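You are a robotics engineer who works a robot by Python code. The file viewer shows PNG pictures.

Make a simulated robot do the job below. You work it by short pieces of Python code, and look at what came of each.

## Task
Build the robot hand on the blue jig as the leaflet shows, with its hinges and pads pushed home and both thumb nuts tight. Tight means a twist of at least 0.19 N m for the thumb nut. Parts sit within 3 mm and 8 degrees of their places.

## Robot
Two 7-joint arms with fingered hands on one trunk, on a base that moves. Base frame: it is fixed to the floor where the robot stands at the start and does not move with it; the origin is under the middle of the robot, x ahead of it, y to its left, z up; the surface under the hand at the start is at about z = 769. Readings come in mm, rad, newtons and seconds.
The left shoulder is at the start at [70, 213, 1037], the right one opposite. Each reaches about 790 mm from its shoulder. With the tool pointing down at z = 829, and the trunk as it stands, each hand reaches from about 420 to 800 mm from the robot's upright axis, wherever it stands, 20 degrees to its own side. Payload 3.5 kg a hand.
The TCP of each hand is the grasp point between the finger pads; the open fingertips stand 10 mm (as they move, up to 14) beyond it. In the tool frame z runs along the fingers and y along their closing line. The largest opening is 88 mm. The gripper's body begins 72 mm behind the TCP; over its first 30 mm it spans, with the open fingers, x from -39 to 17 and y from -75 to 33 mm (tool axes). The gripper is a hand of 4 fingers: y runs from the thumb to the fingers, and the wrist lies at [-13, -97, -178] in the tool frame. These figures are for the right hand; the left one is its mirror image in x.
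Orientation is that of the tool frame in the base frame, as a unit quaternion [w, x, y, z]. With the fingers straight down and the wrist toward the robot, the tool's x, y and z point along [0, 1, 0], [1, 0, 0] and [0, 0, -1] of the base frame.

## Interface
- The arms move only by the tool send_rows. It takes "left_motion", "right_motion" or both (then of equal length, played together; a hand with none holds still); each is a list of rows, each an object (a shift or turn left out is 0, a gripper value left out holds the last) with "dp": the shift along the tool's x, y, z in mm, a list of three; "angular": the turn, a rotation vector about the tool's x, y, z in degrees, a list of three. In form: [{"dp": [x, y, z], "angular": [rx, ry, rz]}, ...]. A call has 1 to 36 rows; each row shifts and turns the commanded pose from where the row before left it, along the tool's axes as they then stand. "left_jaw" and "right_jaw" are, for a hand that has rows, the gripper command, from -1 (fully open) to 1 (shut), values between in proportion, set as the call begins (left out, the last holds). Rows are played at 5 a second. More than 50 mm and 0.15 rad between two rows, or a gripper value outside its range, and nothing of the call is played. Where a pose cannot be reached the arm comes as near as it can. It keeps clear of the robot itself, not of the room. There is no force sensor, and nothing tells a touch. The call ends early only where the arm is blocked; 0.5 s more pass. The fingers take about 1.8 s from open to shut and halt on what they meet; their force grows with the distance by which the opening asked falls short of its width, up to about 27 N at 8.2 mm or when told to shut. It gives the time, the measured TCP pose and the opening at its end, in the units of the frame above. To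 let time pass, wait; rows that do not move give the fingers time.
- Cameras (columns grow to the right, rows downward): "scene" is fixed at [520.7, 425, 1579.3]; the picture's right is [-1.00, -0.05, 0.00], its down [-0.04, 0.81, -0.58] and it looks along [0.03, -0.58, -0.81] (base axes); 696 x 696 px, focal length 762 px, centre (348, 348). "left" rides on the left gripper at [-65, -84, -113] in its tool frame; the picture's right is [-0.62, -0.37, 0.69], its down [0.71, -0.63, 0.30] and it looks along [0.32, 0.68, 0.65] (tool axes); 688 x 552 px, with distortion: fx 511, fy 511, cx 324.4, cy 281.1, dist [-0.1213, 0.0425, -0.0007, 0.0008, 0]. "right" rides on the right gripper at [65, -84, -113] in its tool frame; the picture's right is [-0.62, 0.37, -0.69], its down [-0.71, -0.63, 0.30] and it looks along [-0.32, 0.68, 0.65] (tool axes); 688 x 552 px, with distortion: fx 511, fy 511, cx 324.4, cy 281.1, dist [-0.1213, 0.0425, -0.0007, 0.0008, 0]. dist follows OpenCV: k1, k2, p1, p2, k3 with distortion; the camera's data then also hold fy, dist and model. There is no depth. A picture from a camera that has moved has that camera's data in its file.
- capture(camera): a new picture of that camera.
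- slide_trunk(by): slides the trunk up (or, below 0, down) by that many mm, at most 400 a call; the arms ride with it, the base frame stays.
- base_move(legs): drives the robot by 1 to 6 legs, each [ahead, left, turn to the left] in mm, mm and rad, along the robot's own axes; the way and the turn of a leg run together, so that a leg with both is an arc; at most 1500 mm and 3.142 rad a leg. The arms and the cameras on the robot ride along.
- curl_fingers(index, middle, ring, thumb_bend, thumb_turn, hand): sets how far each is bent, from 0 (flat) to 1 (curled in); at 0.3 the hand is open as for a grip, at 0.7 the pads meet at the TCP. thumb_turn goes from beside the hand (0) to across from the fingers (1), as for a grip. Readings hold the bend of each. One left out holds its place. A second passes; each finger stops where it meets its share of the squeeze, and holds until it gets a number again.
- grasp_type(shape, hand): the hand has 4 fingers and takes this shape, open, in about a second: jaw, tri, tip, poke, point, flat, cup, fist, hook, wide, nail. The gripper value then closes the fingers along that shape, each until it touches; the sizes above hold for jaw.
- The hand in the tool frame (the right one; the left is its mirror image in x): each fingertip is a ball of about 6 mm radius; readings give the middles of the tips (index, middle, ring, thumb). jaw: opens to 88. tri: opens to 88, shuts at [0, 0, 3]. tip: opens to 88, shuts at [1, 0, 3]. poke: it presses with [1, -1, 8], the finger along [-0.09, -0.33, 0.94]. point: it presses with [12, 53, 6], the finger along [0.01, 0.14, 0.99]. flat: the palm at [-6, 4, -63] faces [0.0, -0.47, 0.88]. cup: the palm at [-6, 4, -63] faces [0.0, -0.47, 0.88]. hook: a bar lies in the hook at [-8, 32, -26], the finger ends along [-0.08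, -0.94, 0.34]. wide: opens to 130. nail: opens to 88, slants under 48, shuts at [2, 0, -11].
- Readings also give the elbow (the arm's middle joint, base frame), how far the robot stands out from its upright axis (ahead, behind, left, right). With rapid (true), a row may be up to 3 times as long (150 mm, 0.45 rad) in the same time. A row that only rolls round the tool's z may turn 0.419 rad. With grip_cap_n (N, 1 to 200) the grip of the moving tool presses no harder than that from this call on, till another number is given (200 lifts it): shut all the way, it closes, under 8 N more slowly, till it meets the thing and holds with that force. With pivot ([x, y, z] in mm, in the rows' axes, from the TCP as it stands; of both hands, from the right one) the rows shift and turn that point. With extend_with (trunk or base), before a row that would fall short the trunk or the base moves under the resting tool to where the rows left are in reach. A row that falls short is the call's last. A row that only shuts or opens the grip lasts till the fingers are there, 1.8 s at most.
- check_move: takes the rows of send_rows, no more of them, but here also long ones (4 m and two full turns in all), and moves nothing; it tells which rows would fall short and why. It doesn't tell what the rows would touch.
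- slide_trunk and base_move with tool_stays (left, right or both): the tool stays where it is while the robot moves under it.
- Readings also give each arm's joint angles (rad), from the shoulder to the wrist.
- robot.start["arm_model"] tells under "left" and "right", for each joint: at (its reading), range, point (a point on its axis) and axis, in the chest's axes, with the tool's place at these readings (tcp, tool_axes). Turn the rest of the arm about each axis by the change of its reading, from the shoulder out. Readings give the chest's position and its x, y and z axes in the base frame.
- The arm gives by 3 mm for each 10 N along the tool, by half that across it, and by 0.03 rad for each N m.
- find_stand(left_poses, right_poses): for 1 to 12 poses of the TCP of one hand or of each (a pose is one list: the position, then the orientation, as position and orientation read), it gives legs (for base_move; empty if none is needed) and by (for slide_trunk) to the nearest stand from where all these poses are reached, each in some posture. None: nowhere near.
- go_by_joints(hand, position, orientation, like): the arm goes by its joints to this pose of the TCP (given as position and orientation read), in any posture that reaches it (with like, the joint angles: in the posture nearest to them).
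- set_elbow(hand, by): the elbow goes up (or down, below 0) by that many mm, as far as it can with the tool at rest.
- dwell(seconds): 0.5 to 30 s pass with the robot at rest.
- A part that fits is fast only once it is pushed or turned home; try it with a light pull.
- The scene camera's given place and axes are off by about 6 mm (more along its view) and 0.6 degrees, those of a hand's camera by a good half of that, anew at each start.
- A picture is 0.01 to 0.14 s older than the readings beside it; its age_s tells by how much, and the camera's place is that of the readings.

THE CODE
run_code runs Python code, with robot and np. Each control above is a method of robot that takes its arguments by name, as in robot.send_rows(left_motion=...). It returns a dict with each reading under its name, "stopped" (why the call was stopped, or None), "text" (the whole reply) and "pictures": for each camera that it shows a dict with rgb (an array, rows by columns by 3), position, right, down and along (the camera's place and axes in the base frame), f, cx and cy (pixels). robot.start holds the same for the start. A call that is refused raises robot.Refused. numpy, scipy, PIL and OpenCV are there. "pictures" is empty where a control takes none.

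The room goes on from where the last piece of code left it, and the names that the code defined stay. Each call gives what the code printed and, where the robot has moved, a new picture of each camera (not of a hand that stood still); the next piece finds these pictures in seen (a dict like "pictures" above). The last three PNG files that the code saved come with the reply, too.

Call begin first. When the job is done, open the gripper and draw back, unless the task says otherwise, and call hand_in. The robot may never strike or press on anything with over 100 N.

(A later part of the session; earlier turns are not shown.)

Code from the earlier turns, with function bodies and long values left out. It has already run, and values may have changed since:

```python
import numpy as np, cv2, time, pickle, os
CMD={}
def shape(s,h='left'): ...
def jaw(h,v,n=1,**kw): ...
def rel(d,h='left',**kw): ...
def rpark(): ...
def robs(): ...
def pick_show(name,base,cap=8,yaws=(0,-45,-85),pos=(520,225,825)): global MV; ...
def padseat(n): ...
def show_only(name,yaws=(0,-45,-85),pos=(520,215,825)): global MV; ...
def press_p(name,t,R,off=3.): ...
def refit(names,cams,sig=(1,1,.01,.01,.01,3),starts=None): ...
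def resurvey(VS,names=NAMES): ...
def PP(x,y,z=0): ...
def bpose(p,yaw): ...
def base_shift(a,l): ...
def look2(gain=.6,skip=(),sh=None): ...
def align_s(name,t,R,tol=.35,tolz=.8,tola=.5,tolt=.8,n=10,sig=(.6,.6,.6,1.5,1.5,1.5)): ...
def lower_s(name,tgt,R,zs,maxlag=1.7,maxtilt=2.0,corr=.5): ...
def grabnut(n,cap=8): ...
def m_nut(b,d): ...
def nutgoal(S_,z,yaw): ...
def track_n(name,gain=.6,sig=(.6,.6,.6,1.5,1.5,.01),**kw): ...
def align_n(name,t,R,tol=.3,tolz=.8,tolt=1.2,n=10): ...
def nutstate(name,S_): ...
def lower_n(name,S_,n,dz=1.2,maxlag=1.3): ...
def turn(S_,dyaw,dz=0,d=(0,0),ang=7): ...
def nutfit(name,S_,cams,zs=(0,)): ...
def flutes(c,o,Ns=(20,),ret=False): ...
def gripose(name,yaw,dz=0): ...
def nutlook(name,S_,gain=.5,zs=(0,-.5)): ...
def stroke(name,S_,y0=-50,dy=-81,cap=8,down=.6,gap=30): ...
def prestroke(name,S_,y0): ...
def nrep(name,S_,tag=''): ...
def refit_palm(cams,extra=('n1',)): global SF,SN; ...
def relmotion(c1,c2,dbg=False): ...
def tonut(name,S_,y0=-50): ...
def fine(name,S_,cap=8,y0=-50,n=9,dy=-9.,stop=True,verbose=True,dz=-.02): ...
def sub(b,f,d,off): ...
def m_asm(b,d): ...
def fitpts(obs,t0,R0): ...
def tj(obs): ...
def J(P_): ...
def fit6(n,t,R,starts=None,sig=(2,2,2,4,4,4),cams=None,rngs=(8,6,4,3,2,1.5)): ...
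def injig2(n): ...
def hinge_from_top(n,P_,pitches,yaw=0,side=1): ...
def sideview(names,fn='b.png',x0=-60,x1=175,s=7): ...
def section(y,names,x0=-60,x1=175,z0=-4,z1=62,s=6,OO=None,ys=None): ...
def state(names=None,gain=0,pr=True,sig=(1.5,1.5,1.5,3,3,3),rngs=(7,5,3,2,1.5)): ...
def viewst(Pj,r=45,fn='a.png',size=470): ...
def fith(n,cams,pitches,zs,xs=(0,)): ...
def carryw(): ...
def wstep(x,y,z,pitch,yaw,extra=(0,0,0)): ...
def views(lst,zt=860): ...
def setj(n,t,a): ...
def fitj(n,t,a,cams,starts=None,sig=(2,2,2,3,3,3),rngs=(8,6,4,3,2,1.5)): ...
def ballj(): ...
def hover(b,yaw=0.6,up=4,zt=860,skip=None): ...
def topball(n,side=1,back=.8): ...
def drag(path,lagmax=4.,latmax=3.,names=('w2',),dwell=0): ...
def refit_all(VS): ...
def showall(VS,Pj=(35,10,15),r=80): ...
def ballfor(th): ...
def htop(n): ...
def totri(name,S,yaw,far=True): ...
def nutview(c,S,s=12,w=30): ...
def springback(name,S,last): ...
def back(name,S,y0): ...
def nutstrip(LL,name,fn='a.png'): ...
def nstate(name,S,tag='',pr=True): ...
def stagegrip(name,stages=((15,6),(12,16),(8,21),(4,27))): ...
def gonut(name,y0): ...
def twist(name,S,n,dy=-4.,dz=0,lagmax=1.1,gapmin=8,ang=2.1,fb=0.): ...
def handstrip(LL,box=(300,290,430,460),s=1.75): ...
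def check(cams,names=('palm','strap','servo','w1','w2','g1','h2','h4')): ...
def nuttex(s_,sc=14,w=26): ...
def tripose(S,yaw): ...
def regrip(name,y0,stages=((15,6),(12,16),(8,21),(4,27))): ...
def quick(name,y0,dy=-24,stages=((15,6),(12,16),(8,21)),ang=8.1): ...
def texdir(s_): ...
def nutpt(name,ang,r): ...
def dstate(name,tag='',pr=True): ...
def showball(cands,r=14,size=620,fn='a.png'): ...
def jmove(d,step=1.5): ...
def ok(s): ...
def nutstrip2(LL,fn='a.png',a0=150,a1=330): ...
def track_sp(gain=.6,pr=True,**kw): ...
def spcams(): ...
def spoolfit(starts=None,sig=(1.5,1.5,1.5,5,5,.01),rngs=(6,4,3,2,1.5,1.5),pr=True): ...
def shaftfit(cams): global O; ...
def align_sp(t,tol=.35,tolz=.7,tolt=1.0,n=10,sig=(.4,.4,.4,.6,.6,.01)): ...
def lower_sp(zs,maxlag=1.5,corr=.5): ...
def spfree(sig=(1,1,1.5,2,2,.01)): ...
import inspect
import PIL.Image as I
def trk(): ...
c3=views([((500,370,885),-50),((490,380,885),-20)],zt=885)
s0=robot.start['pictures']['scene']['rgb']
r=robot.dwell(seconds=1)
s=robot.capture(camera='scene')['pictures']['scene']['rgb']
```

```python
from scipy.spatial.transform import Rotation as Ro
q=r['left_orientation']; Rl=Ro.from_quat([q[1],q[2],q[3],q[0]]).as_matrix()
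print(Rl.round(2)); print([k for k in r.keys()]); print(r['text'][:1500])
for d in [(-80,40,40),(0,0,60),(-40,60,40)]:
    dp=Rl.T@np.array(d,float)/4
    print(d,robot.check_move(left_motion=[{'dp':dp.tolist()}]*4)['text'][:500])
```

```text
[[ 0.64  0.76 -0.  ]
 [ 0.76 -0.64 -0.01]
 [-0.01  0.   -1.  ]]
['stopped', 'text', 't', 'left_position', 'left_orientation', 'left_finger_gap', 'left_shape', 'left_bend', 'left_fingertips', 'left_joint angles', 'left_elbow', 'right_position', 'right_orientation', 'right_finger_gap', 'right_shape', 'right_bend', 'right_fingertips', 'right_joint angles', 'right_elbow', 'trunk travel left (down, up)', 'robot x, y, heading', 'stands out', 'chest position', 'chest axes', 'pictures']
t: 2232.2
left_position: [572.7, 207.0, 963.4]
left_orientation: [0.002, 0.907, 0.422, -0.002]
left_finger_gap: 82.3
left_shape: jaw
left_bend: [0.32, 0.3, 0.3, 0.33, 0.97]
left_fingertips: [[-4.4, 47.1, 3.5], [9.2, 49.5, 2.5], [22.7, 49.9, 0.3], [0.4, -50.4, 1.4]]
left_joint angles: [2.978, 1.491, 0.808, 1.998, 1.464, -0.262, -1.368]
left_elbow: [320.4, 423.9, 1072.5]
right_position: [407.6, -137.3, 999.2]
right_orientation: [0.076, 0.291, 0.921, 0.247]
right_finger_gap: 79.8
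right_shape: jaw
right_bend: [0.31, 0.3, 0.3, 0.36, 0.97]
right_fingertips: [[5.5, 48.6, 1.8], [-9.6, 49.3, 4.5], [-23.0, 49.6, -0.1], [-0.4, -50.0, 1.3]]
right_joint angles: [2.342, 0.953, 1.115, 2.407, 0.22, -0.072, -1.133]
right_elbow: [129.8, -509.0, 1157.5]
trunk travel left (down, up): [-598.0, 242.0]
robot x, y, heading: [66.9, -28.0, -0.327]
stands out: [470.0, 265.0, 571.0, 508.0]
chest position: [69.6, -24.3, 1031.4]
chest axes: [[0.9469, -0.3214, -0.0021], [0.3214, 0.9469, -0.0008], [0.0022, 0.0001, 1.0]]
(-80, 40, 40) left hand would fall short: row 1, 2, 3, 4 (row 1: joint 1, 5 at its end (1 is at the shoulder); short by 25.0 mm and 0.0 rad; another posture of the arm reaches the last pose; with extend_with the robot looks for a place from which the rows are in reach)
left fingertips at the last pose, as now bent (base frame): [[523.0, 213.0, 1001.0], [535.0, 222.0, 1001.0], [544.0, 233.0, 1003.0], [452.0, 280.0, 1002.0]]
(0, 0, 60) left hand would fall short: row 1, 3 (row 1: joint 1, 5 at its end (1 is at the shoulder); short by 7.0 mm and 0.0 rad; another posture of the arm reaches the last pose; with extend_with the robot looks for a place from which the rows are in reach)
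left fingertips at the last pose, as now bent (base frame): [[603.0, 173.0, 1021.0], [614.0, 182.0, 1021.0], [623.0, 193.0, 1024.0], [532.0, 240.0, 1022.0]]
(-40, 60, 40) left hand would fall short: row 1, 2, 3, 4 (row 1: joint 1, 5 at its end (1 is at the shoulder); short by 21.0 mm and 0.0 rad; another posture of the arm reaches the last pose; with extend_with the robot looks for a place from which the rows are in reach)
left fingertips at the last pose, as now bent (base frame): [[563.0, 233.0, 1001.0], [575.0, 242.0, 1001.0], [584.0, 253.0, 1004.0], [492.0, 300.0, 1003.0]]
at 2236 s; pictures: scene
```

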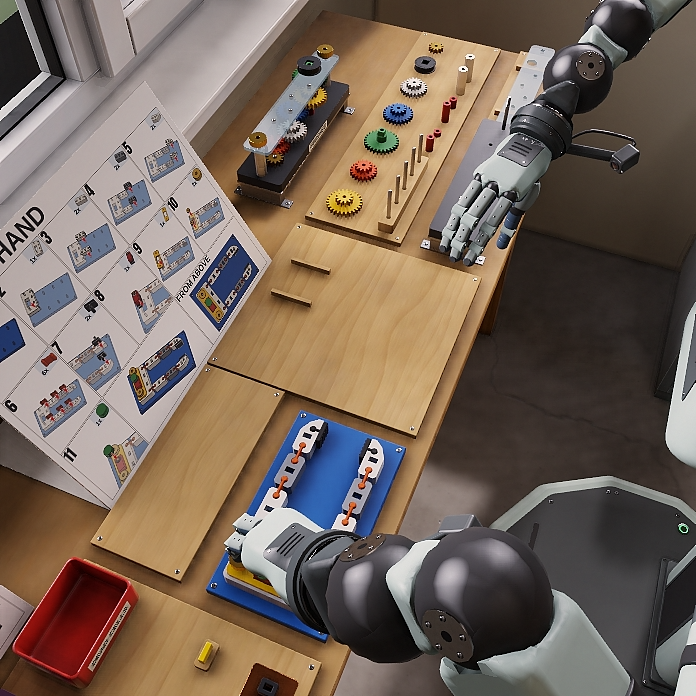

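```python
def rows_for(Rl,d,ang,n):
    out=[];R=Rl.copy()
    for i in range(n):
        out.append({'dp':(R.T@np.array(d,float)/n).tolist(),'angular':[0,0,ang/n]}); R=R@Ro.from_euler('z',ang/n,degrees=True).as_matrix()
    return out,R
ok=None
for ang in (-50,-70):
    r1,R1=rows_for(Rl,(0,0,0),ang,8)
    for d in [(-90,20,20),(-60,0,20),(-40,0,0)]:
        r2,_=rows_for(R1,d,0,5)
        t=robot.check_move(left_motion=r1+r2)['text']; print(ang,d,t[:230].replace('\n',' | '))
        if ok is None and 'fall short' not in t: ok=r1+r2
if ok:
    r=robot.send_rows(left_motion=ok); print(r['stopped'],r['left_position'],r['left_finger_gap'])
```

```text
-50 (-90, 20, 20) left hand would fall short: row 1, 2, 3, 6, 7, 9, 10, 11, 12, 13 (row 1: joint 1, 5 at its end (1 is at the shoulder); short by 2.0 mm and 0.052 rad; no clear posture reaches the last pose from here; it does with the base -71.0 mm
-50 (-60, 0, 20) left hand would fall short: row 1, 2, 3, 6, 7, 9, 10, 11, 12, 13 (row 1: joint 1, 5 at its end (1 is at the shoulder); short by 2.0 mm and 0.052 rad; the last pose is in reach with the trunk moved by -250.0 mm; with extend_with th
-50 (-40, 0, 0) left hand would fall short: row 1, 2, 3, 6, 7, 9, 10, 11, 12, 13 (row 1: joint 1, 5 at its end (1 is at the shoulder); short by 2.0 mm and 0.052 rad; another posture of the arm reaches the last pose; with extend_with the robot loo
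-70 (-90, 20, 20) left hand would fall short: row 1, 2, 3, 4, 5, 6, 7, 8, 9, 10, 11, 12, 13 (row 1: joint 1, 5 at its end (1 is at the shoulder); short by 3.0 mm and 0.07 rad; the last pose is in reach with the trunk moved by -400.0 mm; with extend
-70 (-60, 0, 20) left hand would fall short: row 1, 2, 3, 4, 5, 6, 7, 8, 9, 10, 11, 12, 13 (row 1: joint 1, 5 at its end (1 is at the shoulder); short by 3.0 mm and 0.07 rad; the last pose is in reach with the trunk moved by -350.0 mm; with extend
-70 (-40, 0, 0) left hand would fall short: row 1, 2, 3, 4, 5, 6, 7, 8, 9, 10, 11, 12, 13 (row 1: joint 1, 5 at its end (1 is at the shoulder); short by 3.0 mm and 0.07 rad; the last pose is in reach with the trunk moved by 50.0 mm; with extend_w
at 2241 s; pictures: scene
```

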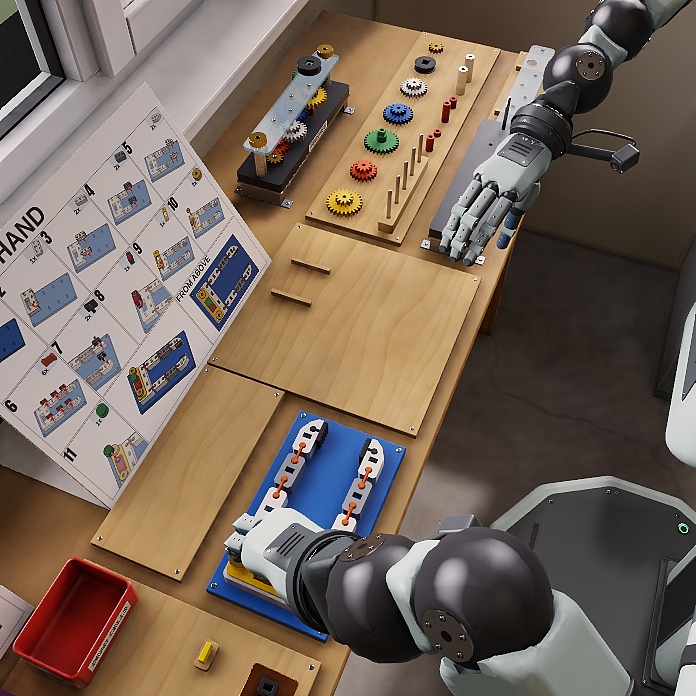

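```python
r=robot.slide_trunk(by=80); print(r['stopped'],r['left_position'],r['right_position'])
r=robot.base_move(legs=[[-70,0,0]]); print(r['stopped'],r['left_position'],r['right_position'],r['robot x, y, heading'],r['left_finger_gap'],r['right_finger_gap'])
```

```text
None [572.6, 207.0, 1042.5] [407.8, -137.5, 1078.3]
None [508.4, 228.4, 1043.2] [343.6, -115.5, 1079.3] [2.8, -4.9, -0.323] 82.3 79.8
at 2247 s; pictures: scene, right, left
```

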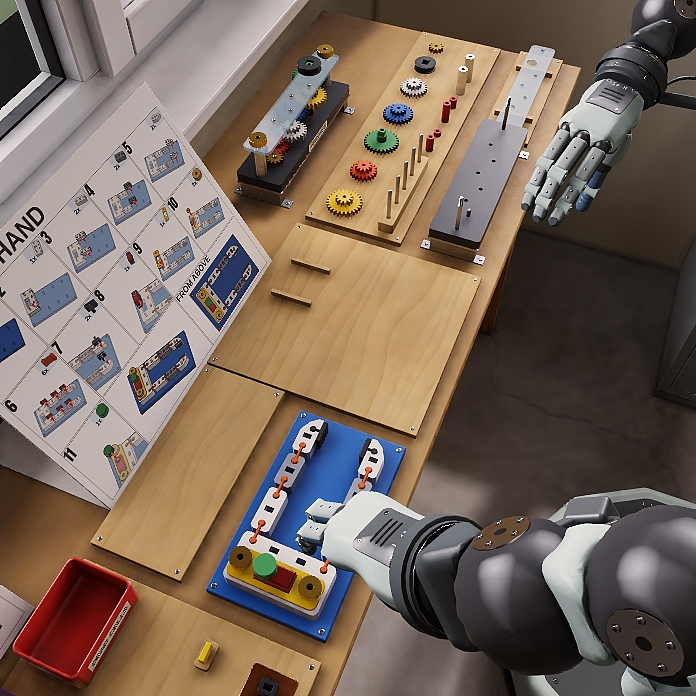

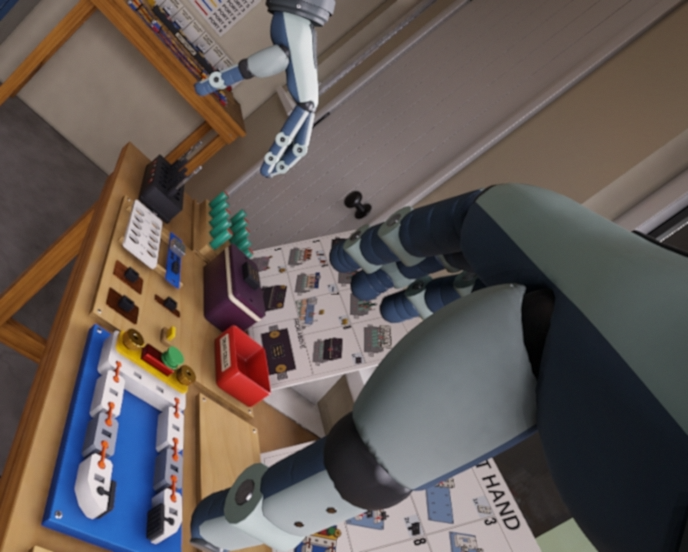

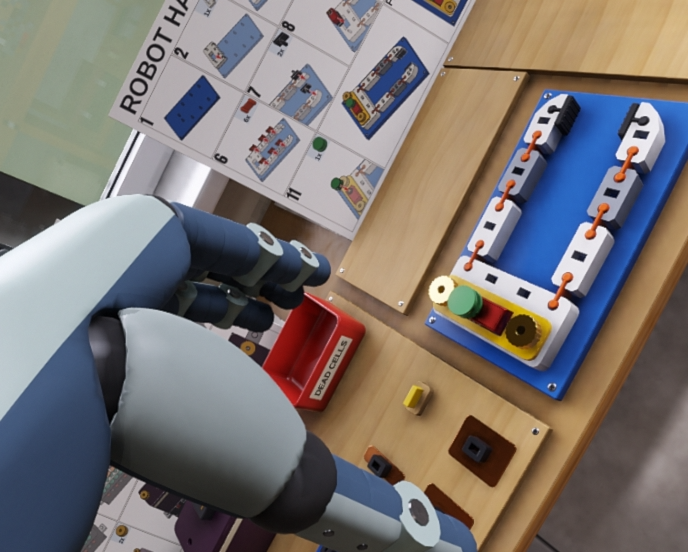

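Request:
hand_in()

```text
Handed in.
```

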